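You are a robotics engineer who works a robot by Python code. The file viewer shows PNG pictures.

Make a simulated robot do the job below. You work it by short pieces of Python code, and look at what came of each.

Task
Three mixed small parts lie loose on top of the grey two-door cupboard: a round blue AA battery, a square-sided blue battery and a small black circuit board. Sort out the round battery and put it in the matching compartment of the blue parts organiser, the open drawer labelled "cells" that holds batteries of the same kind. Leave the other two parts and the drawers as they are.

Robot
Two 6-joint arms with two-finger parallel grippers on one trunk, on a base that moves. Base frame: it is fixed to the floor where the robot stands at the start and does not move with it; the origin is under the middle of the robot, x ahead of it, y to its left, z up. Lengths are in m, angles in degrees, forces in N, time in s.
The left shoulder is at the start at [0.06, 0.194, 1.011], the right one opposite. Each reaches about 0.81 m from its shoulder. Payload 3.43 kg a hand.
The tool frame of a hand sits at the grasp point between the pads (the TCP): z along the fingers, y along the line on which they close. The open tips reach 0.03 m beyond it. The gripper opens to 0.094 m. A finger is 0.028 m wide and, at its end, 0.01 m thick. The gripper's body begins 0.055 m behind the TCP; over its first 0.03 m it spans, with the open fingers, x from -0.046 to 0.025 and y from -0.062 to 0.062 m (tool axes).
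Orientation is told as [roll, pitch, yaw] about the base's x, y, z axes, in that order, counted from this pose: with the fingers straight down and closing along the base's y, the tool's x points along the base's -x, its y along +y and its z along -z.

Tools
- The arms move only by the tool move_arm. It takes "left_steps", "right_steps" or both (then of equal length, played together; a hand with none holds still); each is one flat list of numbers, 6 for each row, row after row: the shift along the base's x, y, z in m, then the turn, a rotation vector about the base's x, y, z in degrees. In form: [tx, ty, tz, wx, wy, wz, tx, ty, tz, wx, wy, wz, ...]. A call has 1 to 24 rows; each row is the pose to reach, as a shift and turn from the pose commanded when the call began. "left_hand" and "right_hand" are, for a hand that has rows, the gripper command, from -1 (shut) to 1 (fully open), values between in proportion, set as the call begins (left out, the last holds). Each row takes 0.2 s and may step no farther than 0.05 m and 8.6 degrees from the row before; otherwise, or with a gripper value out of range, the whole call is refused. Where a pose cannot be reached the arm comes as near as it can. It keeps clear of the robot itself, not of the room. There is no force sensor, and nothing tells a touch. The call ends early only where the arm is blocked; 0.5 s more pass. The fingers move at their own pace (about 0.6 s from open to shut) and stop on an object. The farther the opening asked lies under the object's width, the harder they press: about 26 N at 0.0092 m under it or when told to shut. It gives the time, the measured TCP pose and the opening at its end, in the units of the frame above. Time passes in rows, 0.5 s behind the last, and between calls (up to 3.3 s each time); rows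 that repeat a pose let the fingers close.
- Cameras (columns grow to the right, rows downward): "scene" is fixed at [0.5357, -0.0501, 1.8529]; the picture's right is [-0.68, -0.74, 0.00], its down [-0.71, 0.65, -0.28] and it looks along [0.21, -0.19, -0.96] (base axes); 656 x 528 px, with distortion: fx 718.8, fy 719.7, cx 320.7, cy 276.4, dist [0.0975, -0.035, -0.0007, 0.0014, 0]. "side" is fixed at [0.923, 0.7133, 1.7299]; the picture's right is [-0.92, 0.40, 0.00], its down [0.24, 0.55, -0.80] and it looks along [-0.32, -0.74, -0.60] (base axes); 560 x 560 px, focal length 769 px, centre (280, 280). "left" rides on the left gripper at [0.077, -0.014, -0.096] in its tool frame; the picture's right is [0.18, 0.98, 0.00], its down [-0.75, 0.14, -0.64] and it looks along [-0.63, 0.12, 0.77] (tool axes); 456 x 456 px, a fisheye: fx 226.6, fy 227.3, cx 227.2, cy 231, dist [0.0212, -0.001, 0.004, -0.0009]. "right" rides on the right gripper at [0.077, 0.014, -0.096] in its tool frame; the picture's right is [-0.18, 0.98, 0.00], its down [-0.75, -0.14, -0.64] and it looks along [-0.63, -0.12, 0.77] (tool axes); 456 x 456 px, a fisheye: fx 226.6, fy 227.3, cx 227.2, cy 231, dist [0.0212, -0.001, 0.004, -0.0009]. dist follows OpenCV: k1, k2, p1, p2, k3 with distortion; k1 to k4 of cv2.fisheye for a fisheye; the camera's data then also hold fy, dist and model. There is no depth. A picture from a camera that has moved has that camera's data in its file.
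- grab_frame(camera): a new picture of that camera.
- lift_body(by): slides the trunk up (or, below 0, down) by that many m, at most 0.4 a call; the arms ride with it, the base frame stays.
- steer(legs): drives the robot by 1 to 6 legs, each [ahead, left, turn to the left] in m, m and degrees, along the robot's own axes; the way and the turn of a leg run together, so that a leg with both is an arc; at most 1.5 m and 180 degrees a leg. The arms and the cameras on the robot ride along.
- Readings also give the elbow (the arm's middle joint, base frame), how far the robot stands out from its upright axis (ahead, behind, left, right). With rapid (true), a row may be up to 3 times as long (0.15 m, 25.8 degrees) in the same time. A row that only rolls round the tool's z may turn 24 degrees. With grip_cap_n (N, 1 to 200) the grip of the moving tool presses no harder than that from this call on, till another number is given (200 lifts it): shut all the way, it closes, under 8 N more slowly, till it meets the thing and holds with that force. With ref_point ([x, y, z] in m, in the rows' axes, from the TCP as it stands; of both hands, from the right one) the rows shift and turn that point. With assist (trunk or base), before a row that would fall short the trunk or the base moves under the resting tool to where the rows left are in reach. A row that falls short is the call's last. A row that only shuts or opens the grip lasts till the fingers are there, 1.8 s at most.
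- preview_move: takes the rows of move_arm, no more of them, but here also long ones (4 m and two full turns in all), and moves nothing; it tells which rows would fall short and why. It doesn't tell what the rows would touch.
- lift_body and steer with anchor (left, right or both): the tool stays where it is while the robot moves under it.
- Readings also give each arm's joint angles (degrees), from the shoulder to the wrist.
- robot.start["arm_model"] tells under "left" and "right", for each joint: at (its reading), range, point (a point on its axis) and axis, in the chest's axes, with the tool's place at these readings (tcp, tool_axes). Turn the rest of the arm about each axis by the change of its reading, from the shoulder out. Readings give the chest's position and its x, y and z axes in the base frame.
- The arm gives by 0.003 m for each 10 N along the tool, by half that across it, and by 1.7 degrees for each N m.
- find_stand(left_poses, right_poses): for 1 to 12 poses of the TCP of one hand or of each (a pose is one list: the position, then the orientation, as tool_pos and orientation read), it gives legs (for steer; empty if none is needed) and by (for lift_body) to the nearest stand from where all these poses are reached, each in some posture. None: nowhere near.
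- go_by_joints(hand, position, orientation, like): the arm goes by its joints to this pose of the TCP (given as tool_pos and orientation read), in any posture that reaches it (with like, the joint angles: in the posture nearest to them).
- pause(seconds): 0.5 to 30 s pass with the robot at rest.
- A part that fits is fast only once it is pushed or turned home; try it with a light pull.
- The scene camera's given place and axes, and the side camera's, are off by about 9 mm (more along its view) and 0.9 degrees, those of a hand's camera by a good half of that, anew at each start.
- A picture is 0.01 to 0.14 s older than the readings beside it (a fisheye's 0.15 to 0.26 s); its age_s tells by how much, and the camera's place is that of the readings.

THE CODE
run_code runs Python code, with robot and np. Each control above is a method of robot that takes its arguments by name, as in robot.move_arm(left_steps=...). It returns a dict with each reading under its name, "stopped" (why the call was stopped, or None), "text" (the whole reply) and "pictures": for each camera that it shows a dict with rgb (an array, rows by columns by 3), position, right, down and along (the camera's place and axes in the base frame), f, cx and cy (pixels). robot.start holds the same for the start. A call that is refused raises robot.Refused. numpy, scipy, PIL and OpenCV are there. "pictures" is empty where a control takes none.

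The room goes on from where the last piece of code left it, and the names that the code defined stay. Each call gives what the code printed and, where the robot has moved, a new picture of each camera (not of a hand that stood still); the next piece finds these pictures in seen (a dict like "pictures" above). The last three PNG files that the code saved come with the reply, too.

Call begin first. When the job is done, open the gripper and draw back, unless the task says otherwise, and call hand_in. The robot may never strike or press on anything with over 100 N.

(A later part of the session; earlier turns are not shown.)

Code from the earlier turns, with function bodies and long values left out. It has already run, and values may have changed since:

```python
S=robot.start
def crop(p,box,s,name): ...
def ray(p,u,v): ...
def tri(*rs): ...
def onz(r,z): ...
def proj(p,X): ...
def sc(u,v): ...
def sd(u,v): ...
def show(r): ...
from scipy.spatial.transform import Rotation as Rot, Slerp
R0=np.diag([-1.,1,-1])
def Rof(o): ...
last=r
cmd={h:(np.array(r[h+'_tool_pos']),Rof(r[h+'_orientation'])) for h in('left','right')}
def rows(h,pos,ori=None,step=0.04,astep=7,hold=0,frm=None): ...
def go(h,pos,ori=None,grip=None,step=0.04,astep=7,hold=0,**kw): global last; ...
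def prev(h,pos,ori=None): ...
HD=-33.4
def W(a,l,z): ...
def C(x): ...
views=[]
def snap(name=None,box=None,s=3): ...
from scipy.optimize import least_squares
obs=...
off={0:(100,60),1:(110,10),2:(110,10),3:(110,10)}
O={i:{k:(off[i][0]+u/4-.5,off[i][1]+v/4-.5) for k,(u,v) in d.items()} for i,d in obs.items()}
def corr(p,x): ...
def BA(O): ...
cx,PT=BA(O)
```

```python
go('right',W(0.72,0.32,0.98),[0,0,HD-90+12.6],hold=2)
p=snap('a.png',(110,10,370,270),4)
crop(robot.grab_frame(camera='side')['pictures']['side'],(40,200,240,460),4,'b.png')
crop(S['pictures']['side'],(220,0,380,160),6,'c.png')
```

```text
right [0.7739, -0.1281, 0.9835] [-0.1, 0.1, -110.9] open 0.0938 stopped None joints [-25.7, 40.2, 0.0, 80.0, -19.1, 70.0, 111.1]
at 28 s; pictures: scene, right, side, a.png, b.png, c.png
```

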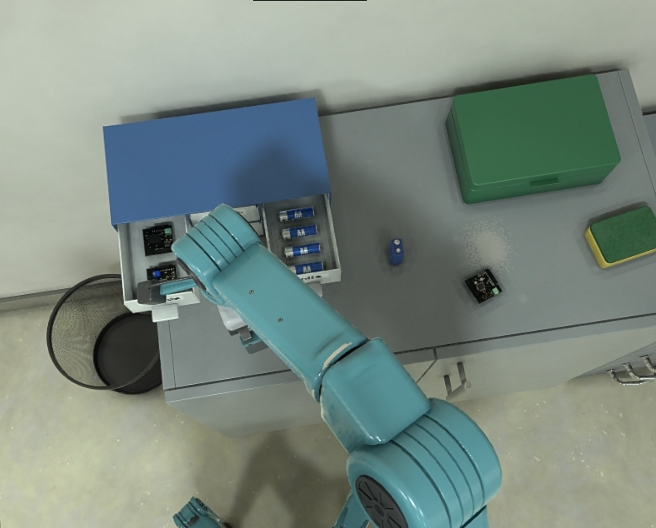

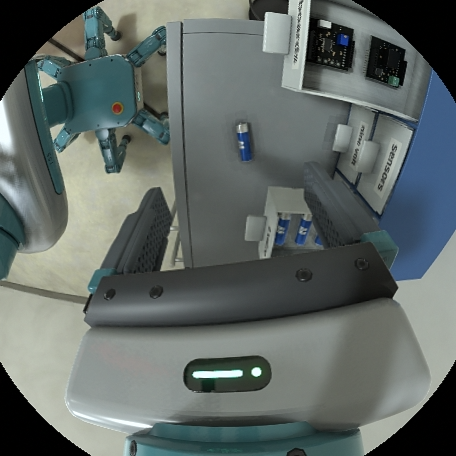

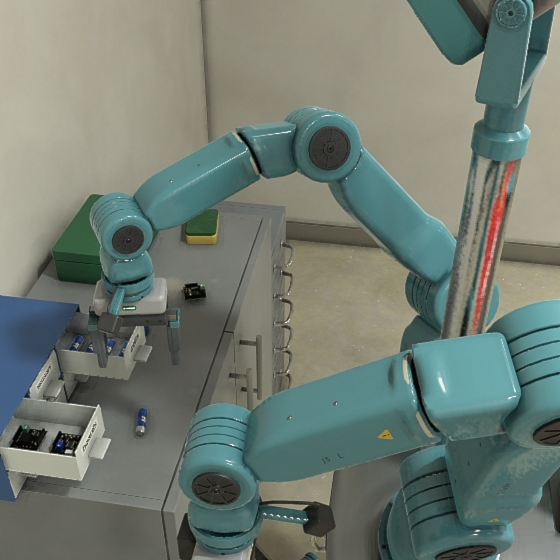

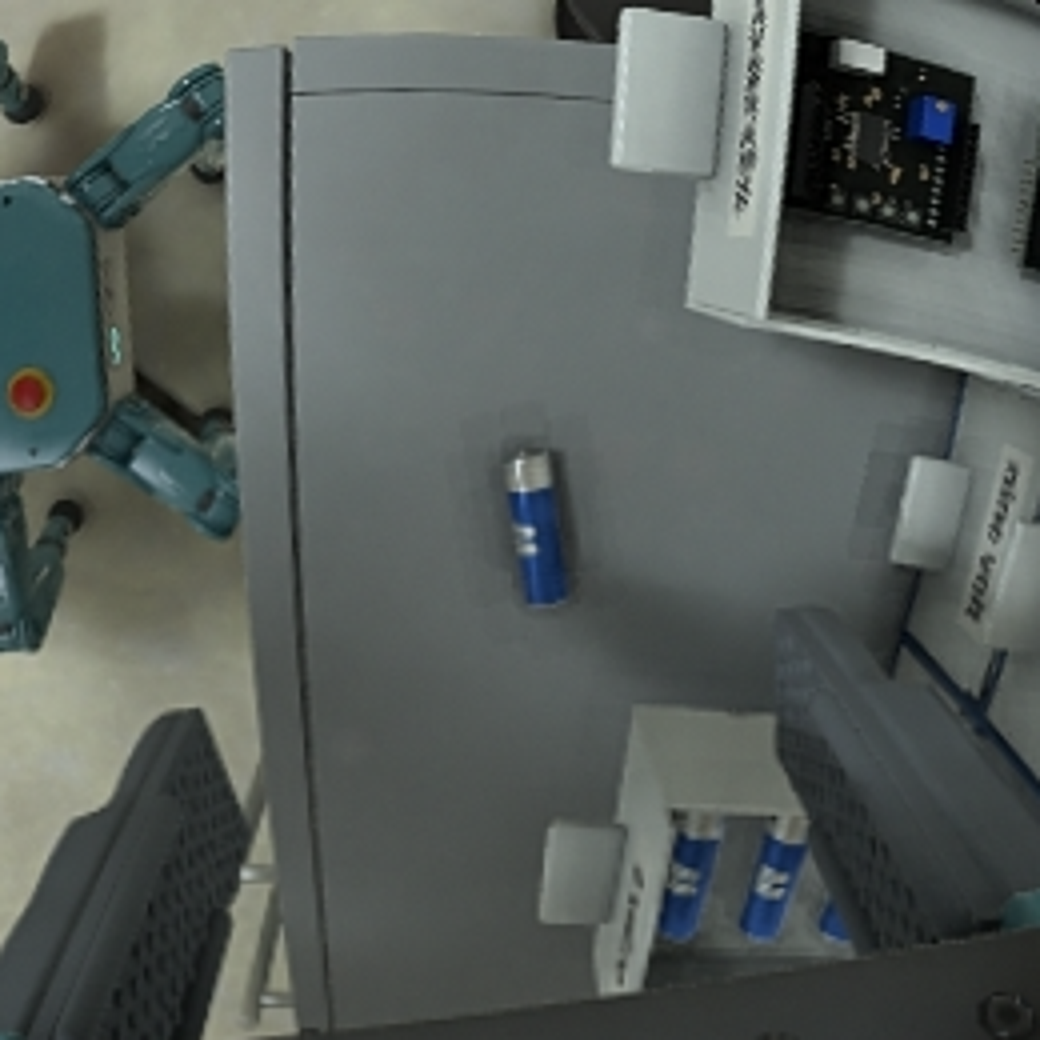

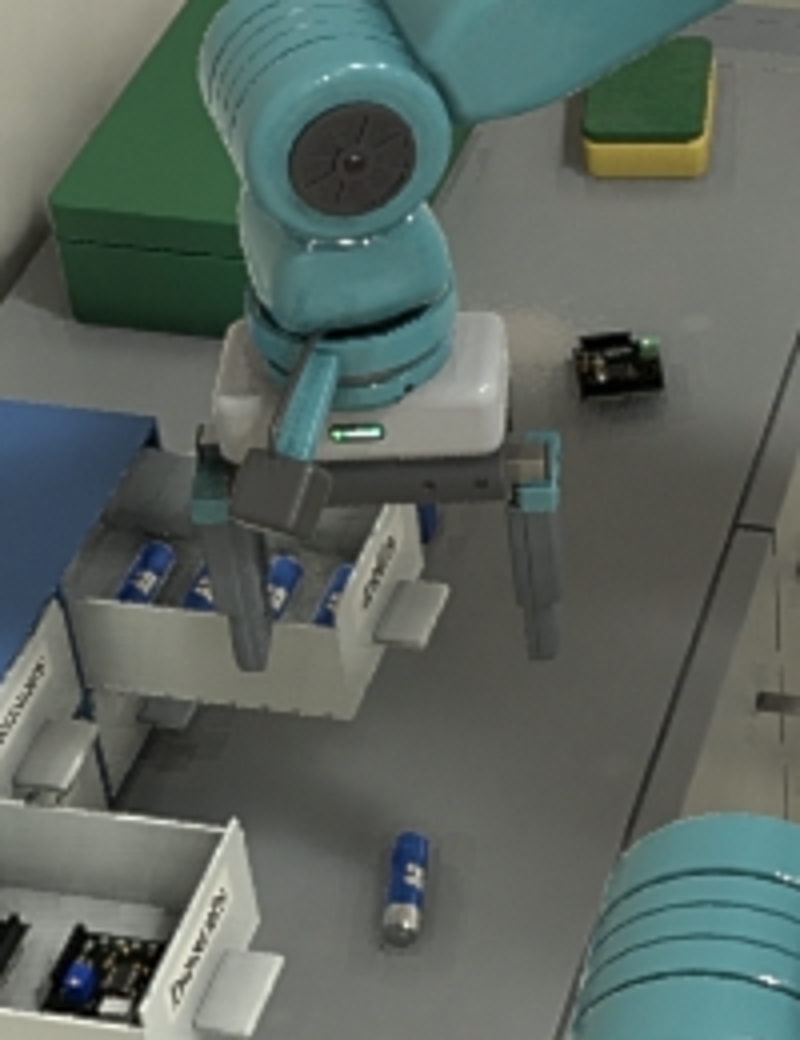

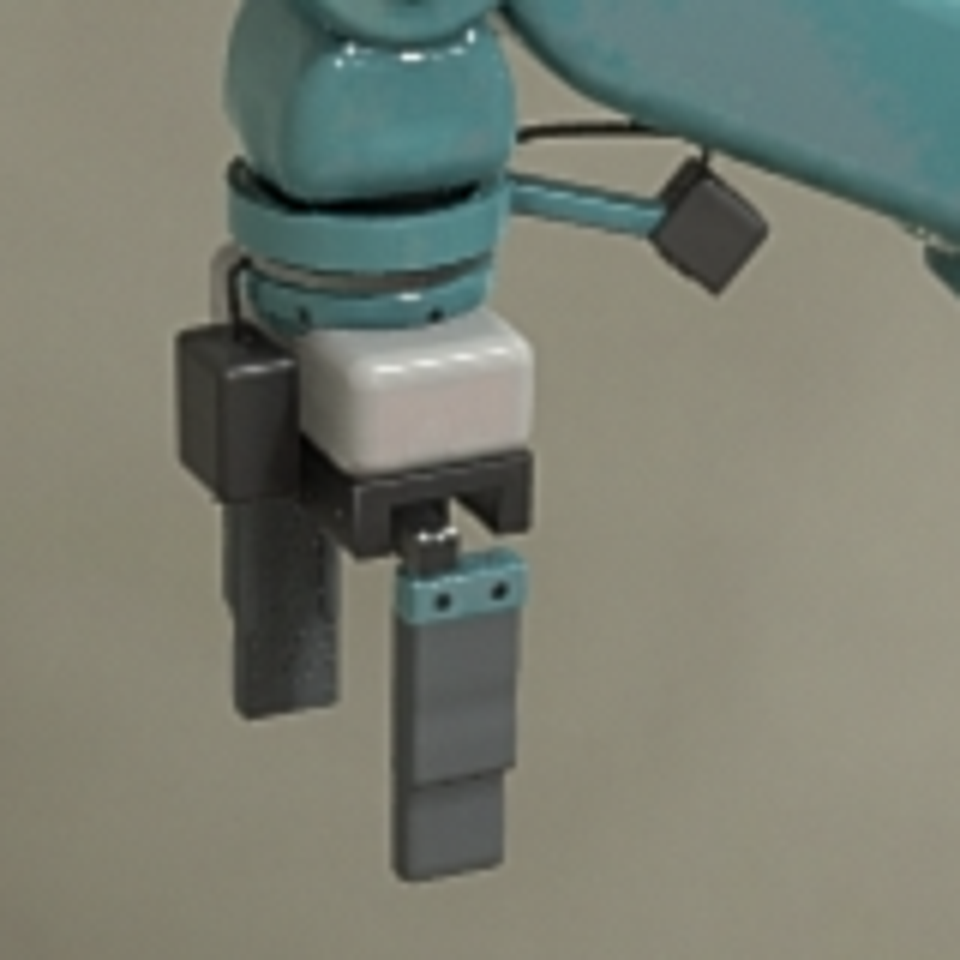

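```python
obs[4]=dict(n=(547,602),p=(527,452),FL=(668,812),FLb=(634,707),hL=(543,823),hR=(539,922),bFR=(766,318),bFRb=(687,306));off[4]=(110,10)
obs[2]['bFR']=(641,905);obs[2]['bFRb']=(619,814)
obs[0]['FLb']=(637,256);obs[0]['bFRb']=(944,226)
obs[1]['bFRb']=(997,213)
def mkO(): return {i:{k:(off[i][0]+u/4-.5,off[i][1]+v/4-.5) for k,(u,v) in d.items()} for i,d in obs.items()}
cx,PT=BA(mkO())
for k,v in PT.items(): print(k,C(v))
def toolR(p): return Rof(p['ori']).as_matrix()@R0
p=views[4];q=corr(p,cx)
for sy in(1,-1):
  for sx in (1,-1):
    X=p['tcp']+toolR(p)@np.array([sx*0.014,sy*0.047,0.03])
    print(sy,sx,(proj(q,X)[0]+.5-[110,10])*4,(proj(p,X)[0]+.5-[110,10])*4)
for v in views: print(toolR(v).T@(v['position']-v['tcp']))
def sync(h='right'):
    cmd[h]=(np.array(last[h+'_tool_pos']),cmd[h][1])
sync()
go('right',W(0.71,0.32,0.985),[0,0,HD],grip=1)
go('right',W(0.71,0.33,0.975),[0,0,HD+90+12.6],hold=2)
p=snap('a.png',(110,10,370,270),4)
```

```text
rms 0.6430323133275087 cam [-0.0075 -0.001  -0.0005] [-0.4504  0.8107 -0.0418]
sd [0.0004 0.0019 0.0023 0.002  0.0017 0.0017 0.0002 0.0002 0.0031]
FL [0.7582 0.2786 0.9094]
FLb [0.7586 0.2786 0.859 ]
FR [0.7586 0.1844 0.9084]
bFR [0.7611 0.3891 0.9081]
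bFRb [0.7581 0.3873 0.8603]
fFL [0.7607 0.2754 0.865 ]
fFR [0.7607 0.1864 0.8595]
hL [0.7359 0.2498 0.8749]
hR [0.7364 0.2138 0.8768]
n [0.7386 0.2858 0.8033]
n1 [0.8658 0.2071 0.8711]
n2 [0.8379 0.2067 0.8701]
n3 [0.8098 0.2064 0.8693]
n4 [0.7818 0.2067 0.8722]
org [0.8684 0.1822 0.9225]
p [0.7284 0.3353 0.8036]
p1 [0.867  0.2571 0.8691]
p2 [0.8386 0.2573 0.8692]
p3 [0.8109 0.2575 0.8674]
p4 [0.7823 0.2574 0.8689]
vb [0.8093 0.0927 0.8449]
vs [0.7962 0.0924 0.8436]
1 1 [784.8873 643.2919] [752.7478 640.1058]
1 -1 [781.5155 788.4695] [754.503  788.0769]
-1 1 [206.3402 733.7085] [175.541  736.1388]
-1 -1 [258.0824 864.4384] [230.5671 866.2806]
[ 0.0784  0.0154 -0.0979]
[ 0.0756  0.0142 -0.0978]
[ 0.0774  0.0134 -0.0979]
[ 0.0765  0.0136 -0.098 ]
[ 0.0769  0.0144 -0.0961]
right [0.77, -0.1215, 0.983] [0.0, 0.0, -33.5] open 0.0938 stopped None joints [-26.4, 39.4, 0.0, 81.7, -19.2, 69.3, 34.8]
right [0.7762, -0.1136, 0.973] [0.2, 0.0, 69.2] open 0.0938 stopped None joints [-27.0, 40.9, 0.0, 81.7, -19.2, 68.0, -66.9]
at 34 s; pictures: scene, right, side, a.png
```

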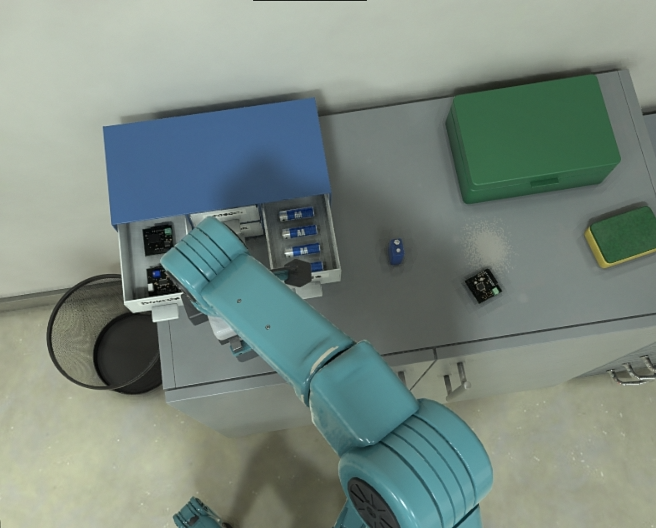

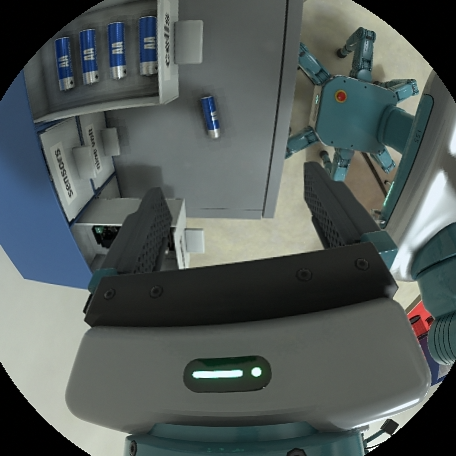

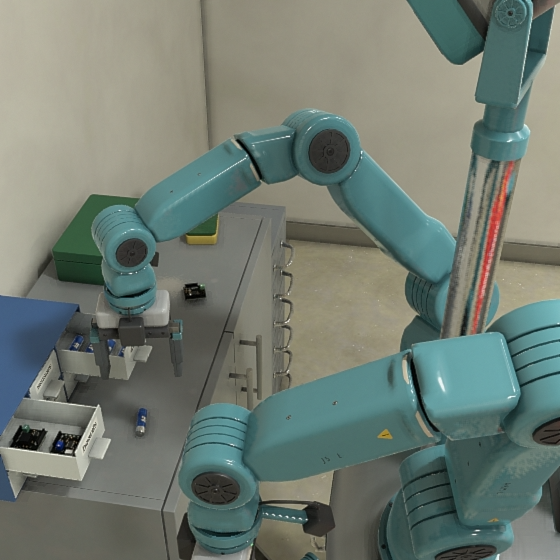

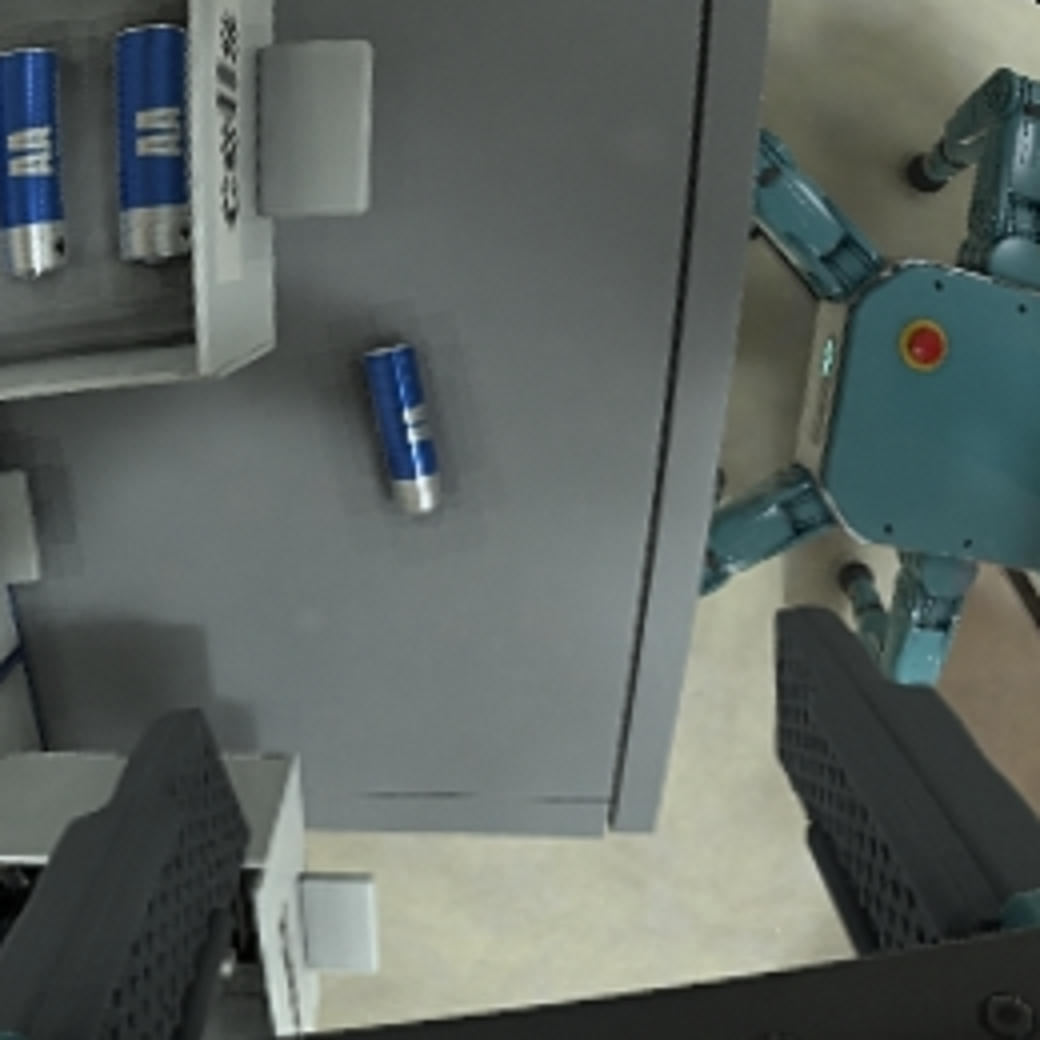

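```python
obs[5]=dict(n=(388,352),p=(421,511),FL=(203,376),FLb=(275,345),hL=(370,213),hR=(372,41),bFR=(258,868),bFRb=(299,755),n4=(152,30),p4=(156,260),p3=(38,274));off[5]=(110,10)
# nominal camera in tool frame
Mt=np.mean([toolR(v).T@np.stack([v['right'],v['down'],v['along']],1) for v in views],0)
Mt=Rot.from_matrix(Mt).as_matrix();print(Mt.T)
camT=dict(views[0]);camT['position']=np.array([0.077,0.014,-0.096]);camT['right'],camT['down'],camT['along']=Mt.T
fing=[((0.0135,0.047,0.0295),(778,612)),((-0.0135,0.047,0.0295),(778,757)),((0.0135,-0.047,0.0295),(200,710)),((-0.0135,-0.047,0.0295),(249,835))]
def BA2(O,fing):
    names=sorted({k for d in O.values() for k in d if sum(k in e for e in O.values())>1})
    X0=np.array([tri(*[ray(views[i],*O[i][k]) for i in O if k in O[i]])[0] for k in names])
    ids=list(O);nv=len(ids)
    FX=np.array([f[0] for f in fing]);FU=np.array([f[1] for f in fing])/4-.5+[110,10]
    def res(x):
        V=x[6:6+6*nv].reshape(-1,6);X=x[6+6*nv:].reshape(-1,3);r=[x[:3]/0.004*0.5,x[3:6]/0.008*0.5,(V[:,:3]/0.001*.5).ravel(),(V[:,3:]/0.002*.5).ravel()]
        r.append((proj(corr(camT,x),FX)-FU).ravel()*0.4)
        for j,i in enumerate(ids):
            q=corr(corr(views[i],x),V[j])
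            ks=[k for k in O[i] if k in names]
            r.append((proj(q,X[[names.index(k) for k in ks]])-np.array([O[i][k] for k in ks])).ravel())
        return np.concatenate(r)
    s=least_squares(res,np.r_[np.zeros(6+6*nv),X0.ravel()],x_scale=0.001)
    print('rms',np.sqrt(np.mean(s.fun[6+6*nv:]**2)),'cam',s.x[:3],np.degrees(s.x[3:6]))
    print('finger res',s.fun[6+6*nv:6+6*nv+2*len(fing)]/.4)
    sdv=np.sqrt(np.diag(np.linalg.inv(s.jac.T@s.jac)))*0.5
    print('sd',sdv[:6],sdv[-3:]); print(s.x[6:6+6*nv].reshape(-1,6))
    return s.x[:6],dict(zip(names,s.x[6+6*nv:].reshape(-1,3)))
cx,PT=BA2(mkO(),fing)
for k,v in PT.items(): print(k,C(v))
u=PT['p']-PT['n'];print(np.linalg.norm(u));u[2]=0;u/=np.linalg.norm(u);yaw=np.degrees(np.arctan2(u[1],u[0]));print(yaw)
B=(PT['p']+PT['n'])/2
G=B+0.010*u
sync()
go('right',[G[0],G[1],0.90],[0,0,yaw],grip=-0.3,step=0.02,hold=2)
p=snap('a.png',(110,10,370,270),4)
crop(robot.grab_frame(camera='side')['pictures']['side'],(40,240,240,500),4,'b.png')
```

```text
[[-0.1835  0.983   0.0005]
 [-0.7536 -0.1404 -0.6421]
 [-0.6312 -0.1182  0.7666]]
rms 0.4169842016520414 cam [-0.0041  0.0057 -0.0013] [ 0.272   0.0756 -0.0251]
finger res [-0.6061  1.0992 -0.5162  0.5331  1.0353 -0.0229  1.2811  0.6725]
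sd [0.0006 0.0006 0.0009 0.0023 0.0035 0.0038] [0.0013 0.0022 0.0035]
[[ 0.0008  0.0008  0.0002 -0.0009  0.001   0.0005]
 [-0.0012 -0.0008 -0.0015  0.0009 -0.0024  0.0015]
 [-0.0006 -0.0004 -0.      0.0004  0.0004  0.0025]
 [ 0.     -0.0011 -0.0006  0.0003  0.0005 -0.0031]
 [-0.0002  0.0004  0.0001  0.0001  0.0026 -0.0013]
 [-0.0002 -0.0006  0.0004  0.0009 -0.0028 -0.0003]]
FL [0.7596 0.2784 0.9184]
FLb [0.7589 0.2788 0.8671]
FR [0.7588 0.1867 0.9188]
bFR [0.7618 0.3863 0.9155]
bFRb [0.7592 0.3852 0.8679]
fFL [0.7615 0.2755 0.8732]
fFR [0.7605 0.1879 0.8666]
hL [0.7366 0.2503 0.8827]
hR [0.7368 0.2149 0.8841]
n [0.7389 0.2861 0.8103]
n1 [0.8645 0.2072 0.8781]
n2 [0.8368 0.2071 0.8778]
n3 [0.8091 0.2071 0.8778]
n4 [0.7813 0.2071 0.8774]
org [0.8636 0.1844 0.9352]
p [0.7291 0.3348 0.8105]
p1 [0.866  0.2564 0.8763]
p2 [0.8379 0.2568 0.877 ]
p3 [0.8107 0.2573 0.874 ]
p4 [0.7823 0.2574 0.8756]
vb [0.8083 0.0928 0.8498]
vs [0.7953 0.0926 0.8487]
0.049725562393346426
67.936987882172
right [0.7858, -0.134, 0.9011] [0.1, 0.1, 68.3] open 0.0329 stopped None joints [-22.1, 47.6, 0.0, 83.0, -21.6, 59.2, -66.9]
at 35 s; pictures: scene, right, side, a.png, b.png
```

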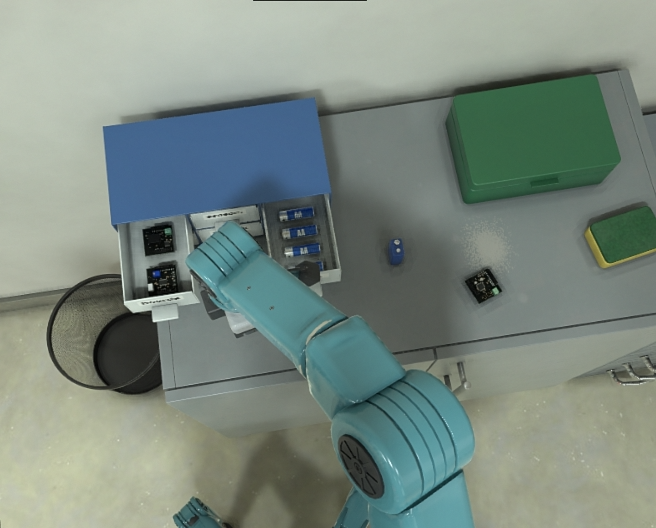

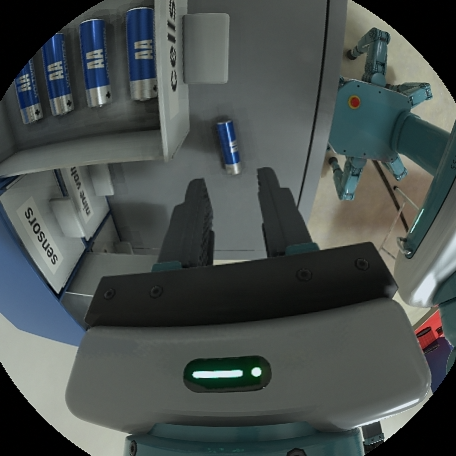

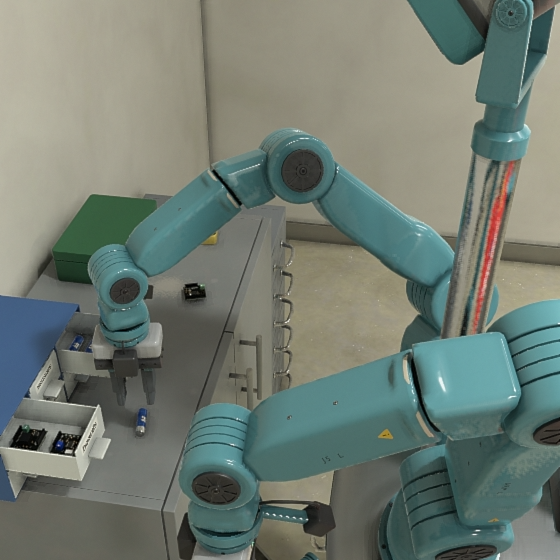

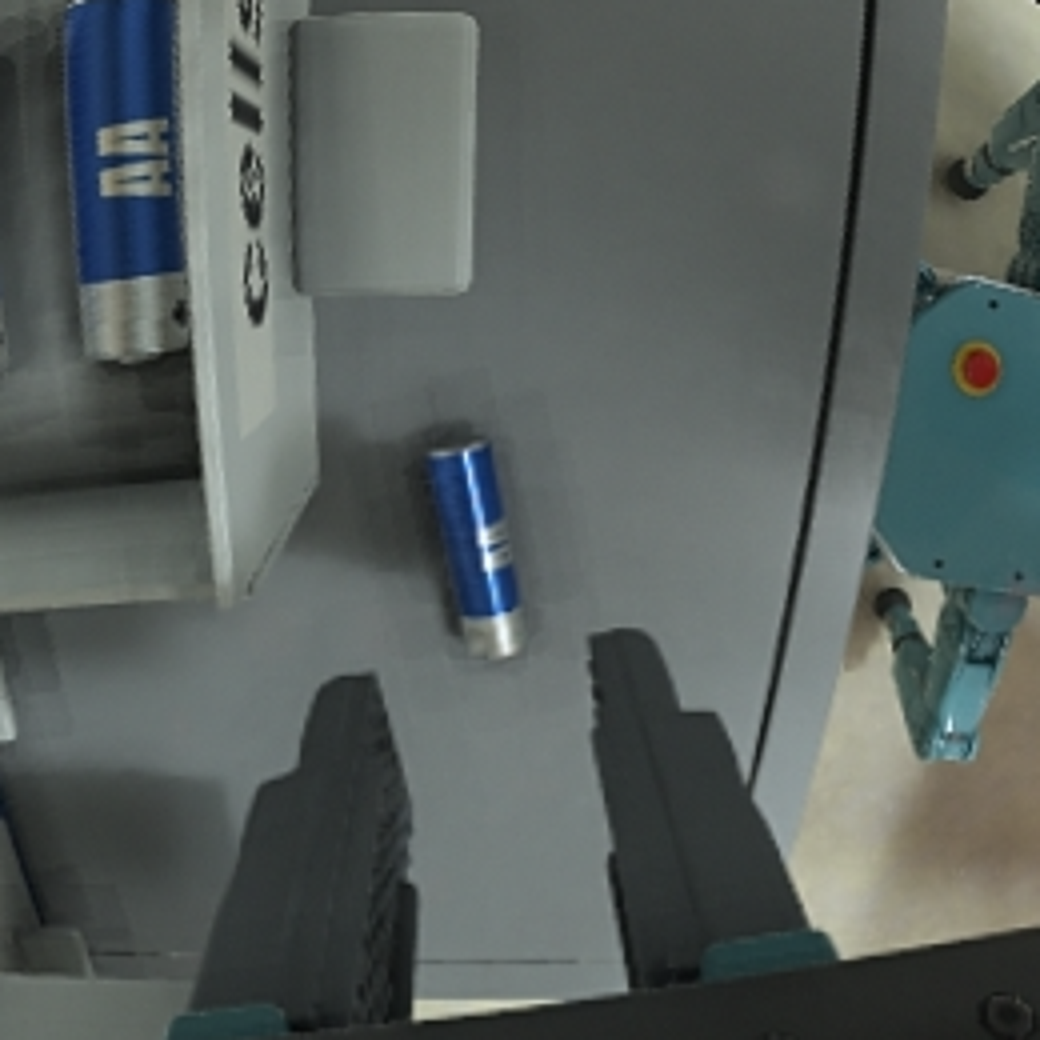

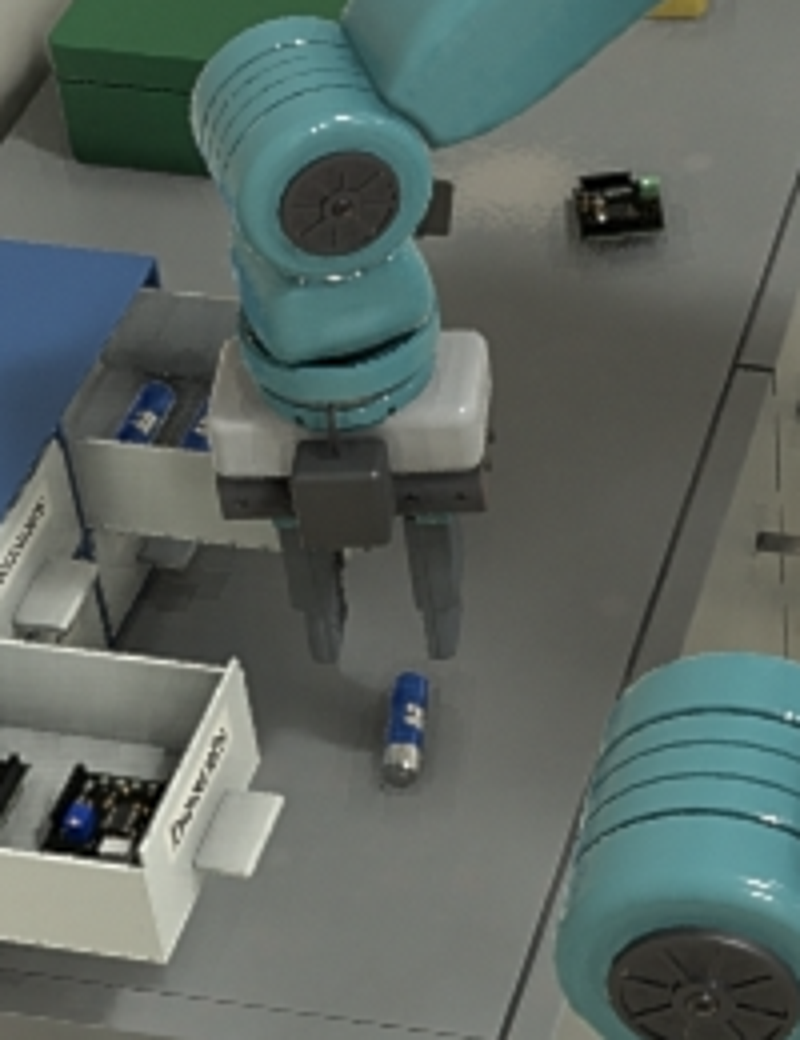

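```python
obs[6]=dict(n=(459,452),p=(495,654),FL=(226,606),FLb=(319,480),hL=(473,292),hR=(478,14),p4=(137,358));off[6]=(110,10)
fing+= [((0.0135,0.01645,0.0295),(589,634)),((0.0135,-0.01645,0.0295),(376,672))]
cx,PT=BA2(mkO(),fing)
for k in ['n','p','FL','FLb','hL','n2','p2','n3','p3']: print(k,C(PT[k]))
go('right',[G[0],G[1],0.868],[0,0,yaw],step=0.01,hold=2)
p=snap('a.png',(110,10,370,270),4)
crop(robot.grab_frame(camera='side')['pictures']['side'],(70,330,210,470),7,'b.png')
```

```text
rms 0.42375576958894084 cam [-0.0039  0.0061 -0.001 ] [ 0.3488  0.0096 -0.0584]
finger res [-0.5566  0.7016 -0.4333  0.2523  0.9024 -0.3944  1.1624  0.3927 -0.6725
  1.3485  1.1155  0.321 ]
sd [0.0005 0.0005 0.0009 0.0021 0.0034 0.0037] [0.0012 0.0021 0.0033]
[[ 0.0011  0.0009  0.0003 -0.0007  0.0012  0.0008]
 [-0.001  -0.001  -0.0018  0.0013 -0.0023  0.0017]
 [-0.0003 -0.0002 -0.      0.0003  0.0009  0.0031]
 [-0.0003 -0.0011 -0.0007  0.      0.0002 -0.0031]
 [-0.0002  0.001  -0.0001 -0.0002  0.0026 -0.0014]
 [-0.0003 -0.0005  0.0001  0.0007 -0.0024  0.0005]
 [-0.0007 -0.0011  0.0006  0.0006 -0.0011 -0.002 ]]
n [0.7385 0.2862 0.8126]
p [0.729  0.3345 0.8114]
FL [0.7596 0.2784 0.9202]
FLb [0.7584 0.2788 0.8688]
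hL [0.7363 0.2504 0.8841]
n2 [0.8361 0.2075 0.8792]
p2 [0.8372 0.2569 0.8784]
n3 [0.8085 0.2075 0.8792]
p3 [0.8101 0.2574 0.8754]
right [0.7868, -0.135, 0.8681] [0.1, 0.1, 68.3] open 0.0329 stopped None joints [-21.0, 50.6, 0.0, 84.4, -23.0, 55.0, -65.9]
at 37 s; pictures: scene, right, side, a.png, b.png
```

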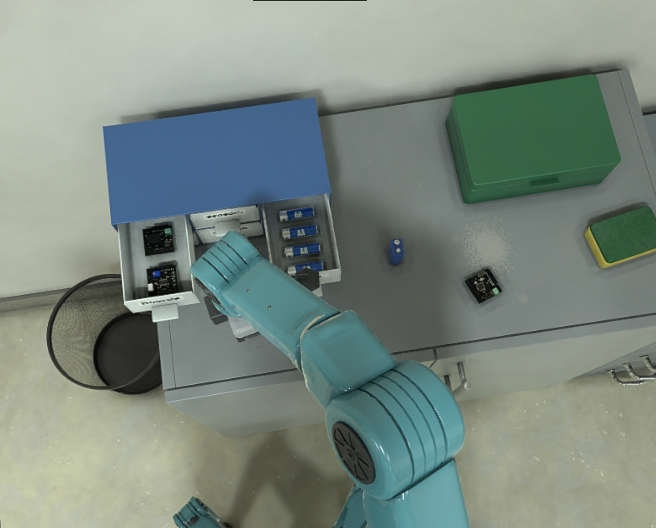

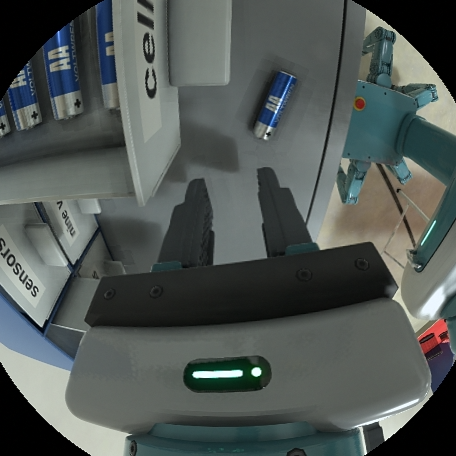

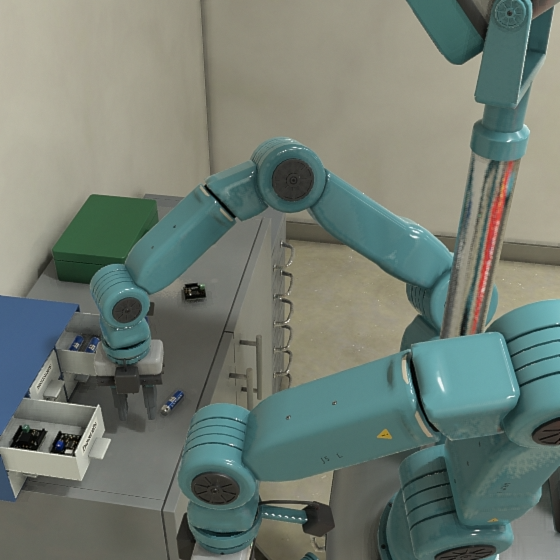

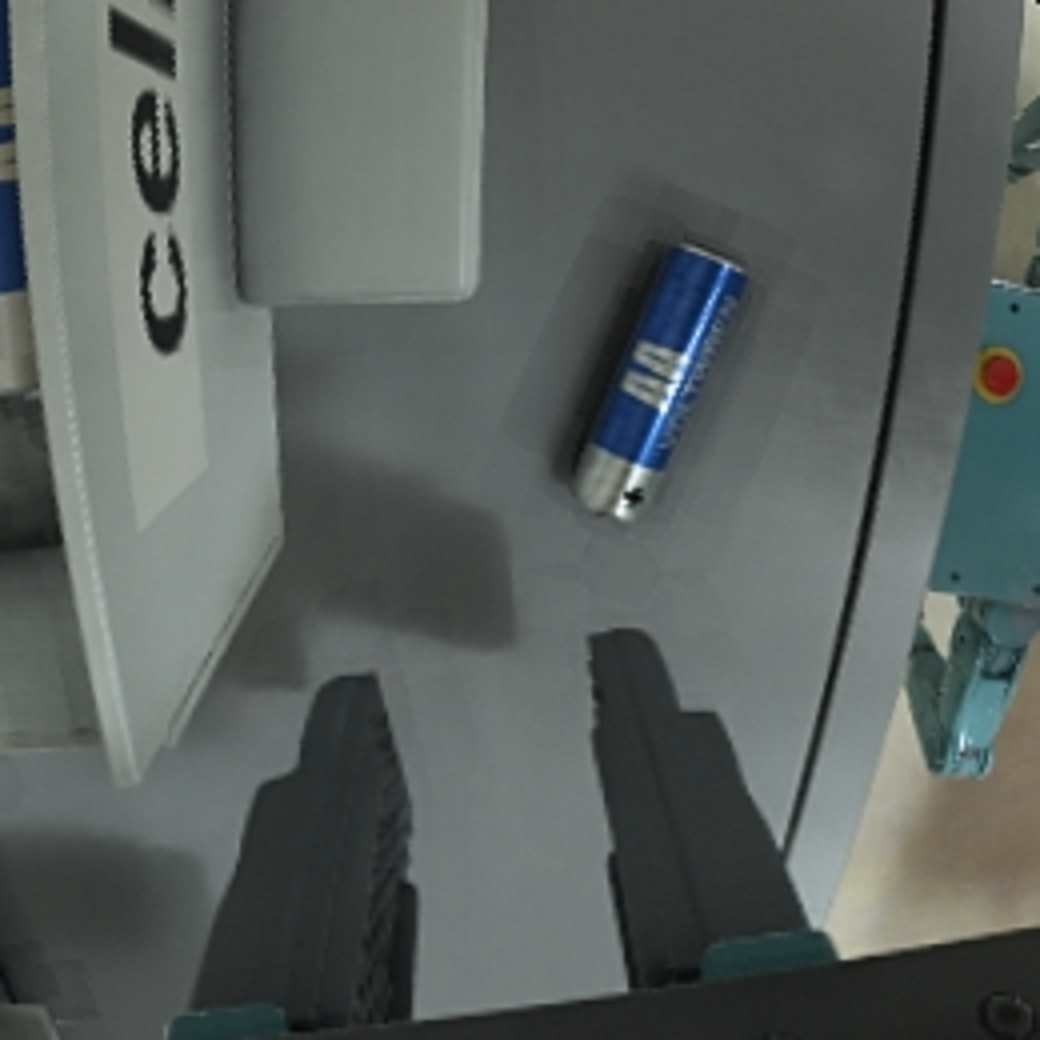

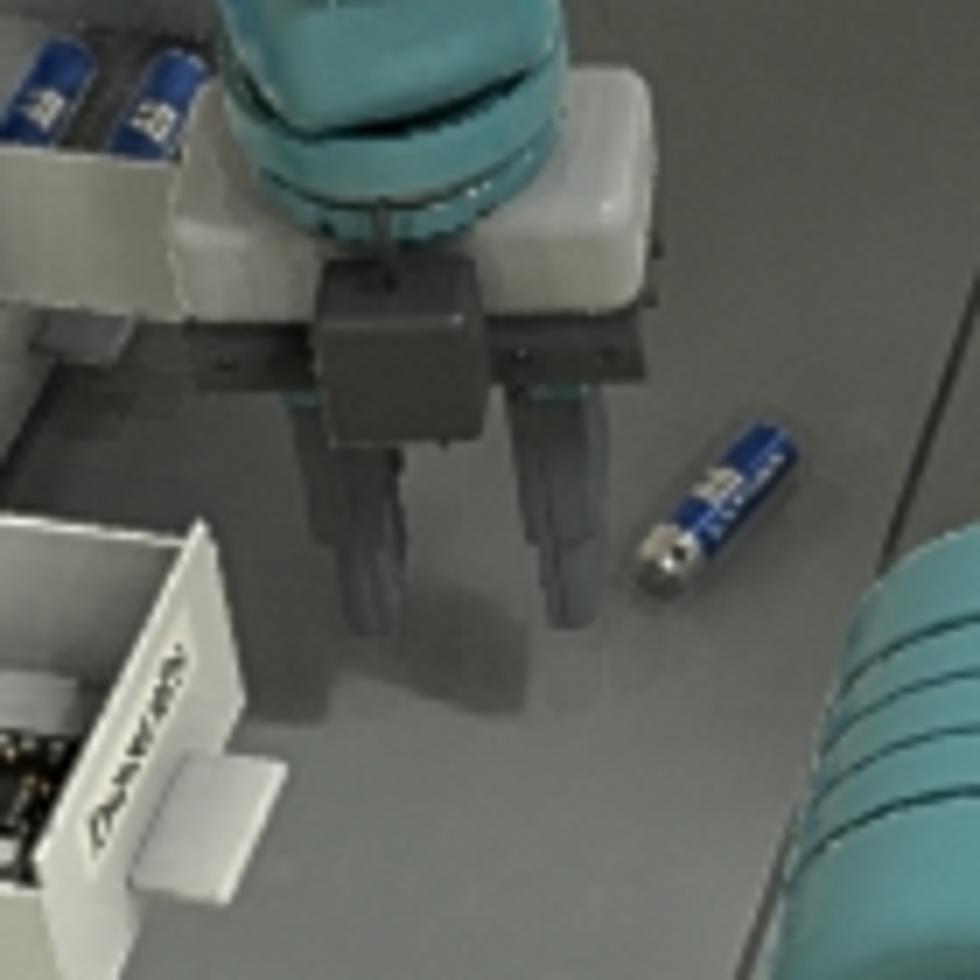

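```python
p7=views[-1]
def bluec(p,box):
    im=p['rgb'].astype(int);m=(im[...,2]-im[...,0]>45)&(im[...,2]-im[...,1]>25)
    mm=np.zeros_like(m);mm[box[1]:box[3],box[0]:box[2]]=True
    ys,xs=np.nonzero(m&mm);return xs.mean(),ys.mean(),len(xs)
print(bluec(p7,(235,40,340,170)))
for i in range(2):
    robot.pause(seconds=0.7)
    g=robot.grab_frame(camera='right')['pictures']['right'];print(bluec(g,(235,40,340,170)))
crop(g,(110,10,370,270),4,'a.png')
q=corr(p7,cx)
def r4(q,u,v): return ray(q,110+u/4-.5,10+v/4-.5)
for z in (0.806,0.812,0.818):
    n=onz(r4(q,712,256),z);pp=onz(r4(q,607,506),z);print(z,C(n),C(pp),np.linalg.norm(pp-n))
```

```text
(np.float64(277.5658465991317), np.float64(98.410998552822), 691)
(np.float64(297.440329218107), np.float64(82.12482853223594), 729)
(np.float64(297.40934844192634), np.float64(82.14872521246458), 706)
0.806 [0.6958 0.2433 0.806 ] [0.7107 0.2912 0.806 ] 0.050077846897548434
0.812 [0.6973 0.2434 0.812 ] [0.7116 0.2895 0.812 ] 0.048260545578971185
0.818 [0.6988 0.2435 0.818 ] [0.7126 0.2879 0.818 ] 0.04644324426039402
at 38 s; pictures: scene, side, a.png
```

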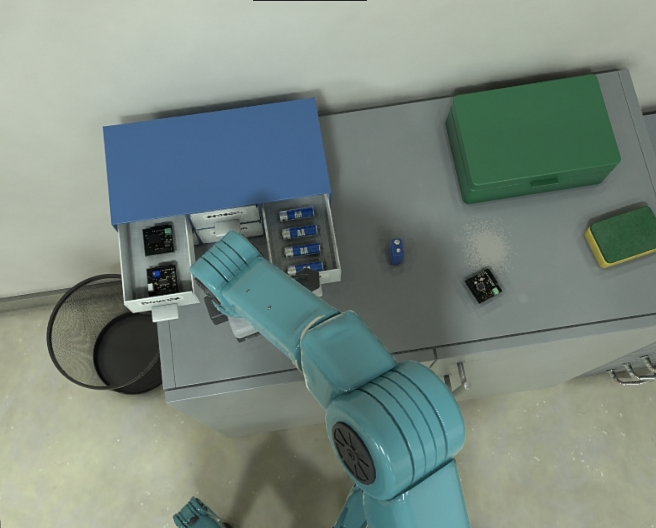

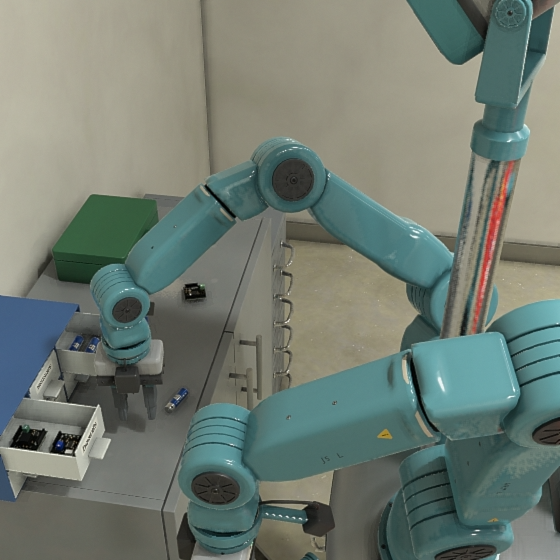

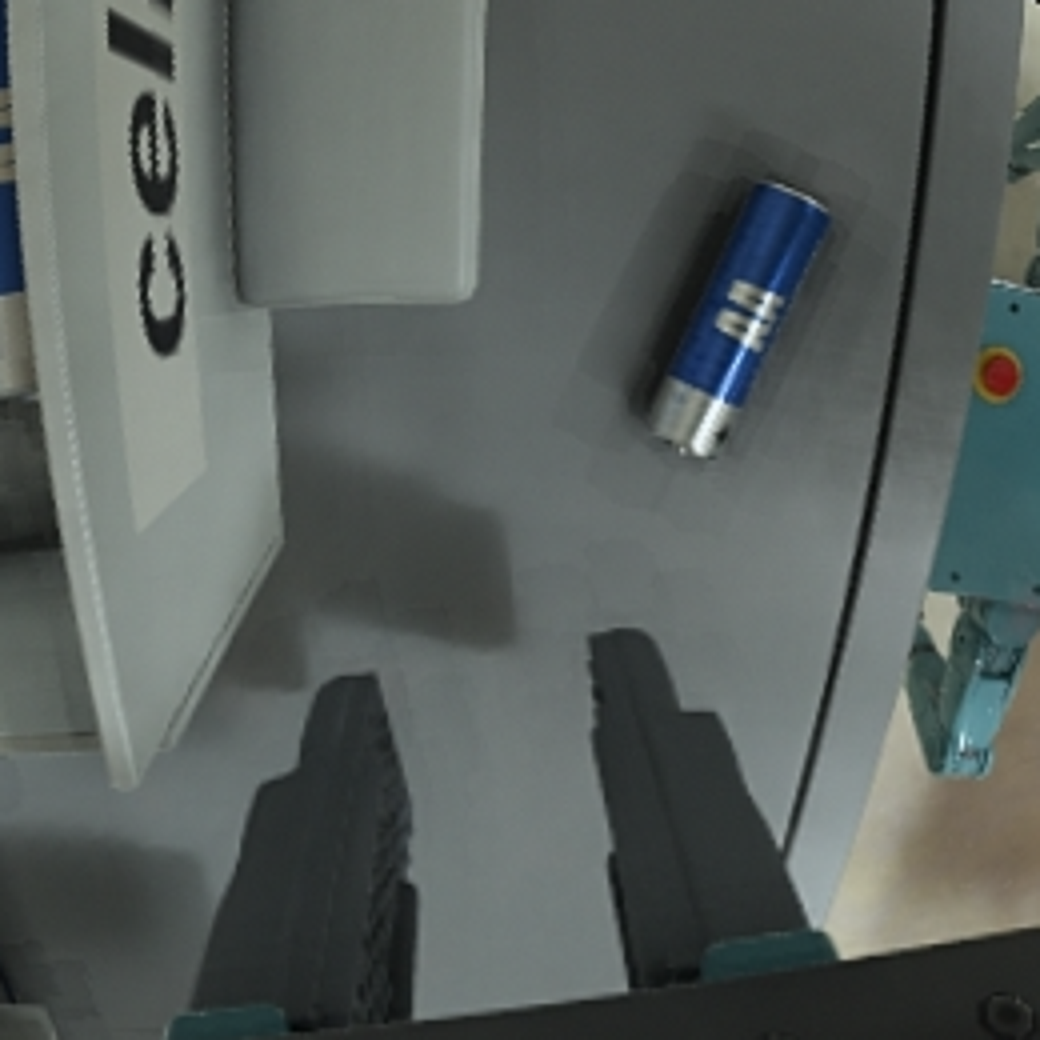

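```python
views.append(g); g['tcp']=p7['tcp'];g['ori']=p7['ori']
obs[8]=dict(N=(792,196),P=(686,446),FL=(125,788),FLb=(283,540),hL=(477,301));off[8]=(110,10)
print(len(views))
q=corr(g,cx)
n=onz(r4(q,792,196),0.81);pp=onz(r4(q,686,446),0.81);print(C(n),C(pp),np.linalg.norm(pp-n))
qt=corr(camT,cx)
for uv in [(375,242),(103,277),(398,287),(84,318)]:
    o,d=ray(qt,*uv);print(uv,onz((o,d),-0.055), o+d*(0.023-o[0])/d[0])
u=pp-n;u/=np.linalg.norm(u);yaw=np.degrees(np.arctan2(u[1],u[0]));B=(n+pp)/2;print(yaw,C(B))
go('right',[G[0],G[1],0.91],step=0.02)
go('right',[B[0],B[1],0.91],[0,0,yaw],step=0.02,astep=5,hold=2)
p=snap('a.png',(110,10,370,270),4)
crop(robot.grab_frame(camera='side')['pictures']['side'],(70,300,230,460),6,'b.png')
```

```text
9
[0.6838 0.2308 0.81  ] [0.6979 0.2779 0.81  ] 0.0491099592894311
(375, 242) [ 0.0237  0.0478 -0.055 ] [ 0.023   0.0483 -0.0544]
(103, 277) [ 0.0236 -0.0456 -0.055 ] [ 0.023  -0.0462 -0.0544]
(398, 287) [-0.0084  0.0706 -0.055 ] [ 0.023   0.0472 -0.0724]
(84, 318) [-0.007  -0.0806 -0.055 ] [ 0.023  -0.0472 -0.072 ]
39.935704834572405 [0.6909 0.2543 0.81  ]
right [0.7873, -0.1342, 0.908] [0.0, 0.1, 68.3] open 0.0329 stopped None joints [-22.5, 47.1, 0.0, 82.2, -21.3, 60.6, -67.2]
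right [0.7173, -0.1665, 0.9094] [-0.1, 0.0, 39.9] open 0.0329 stopped None joints [-17.2, 35.6, 0.0, 99.6, -24.3, 53.5, -40.2]
at 41 s; pictures: scene, right, side, a.png, b.png
```

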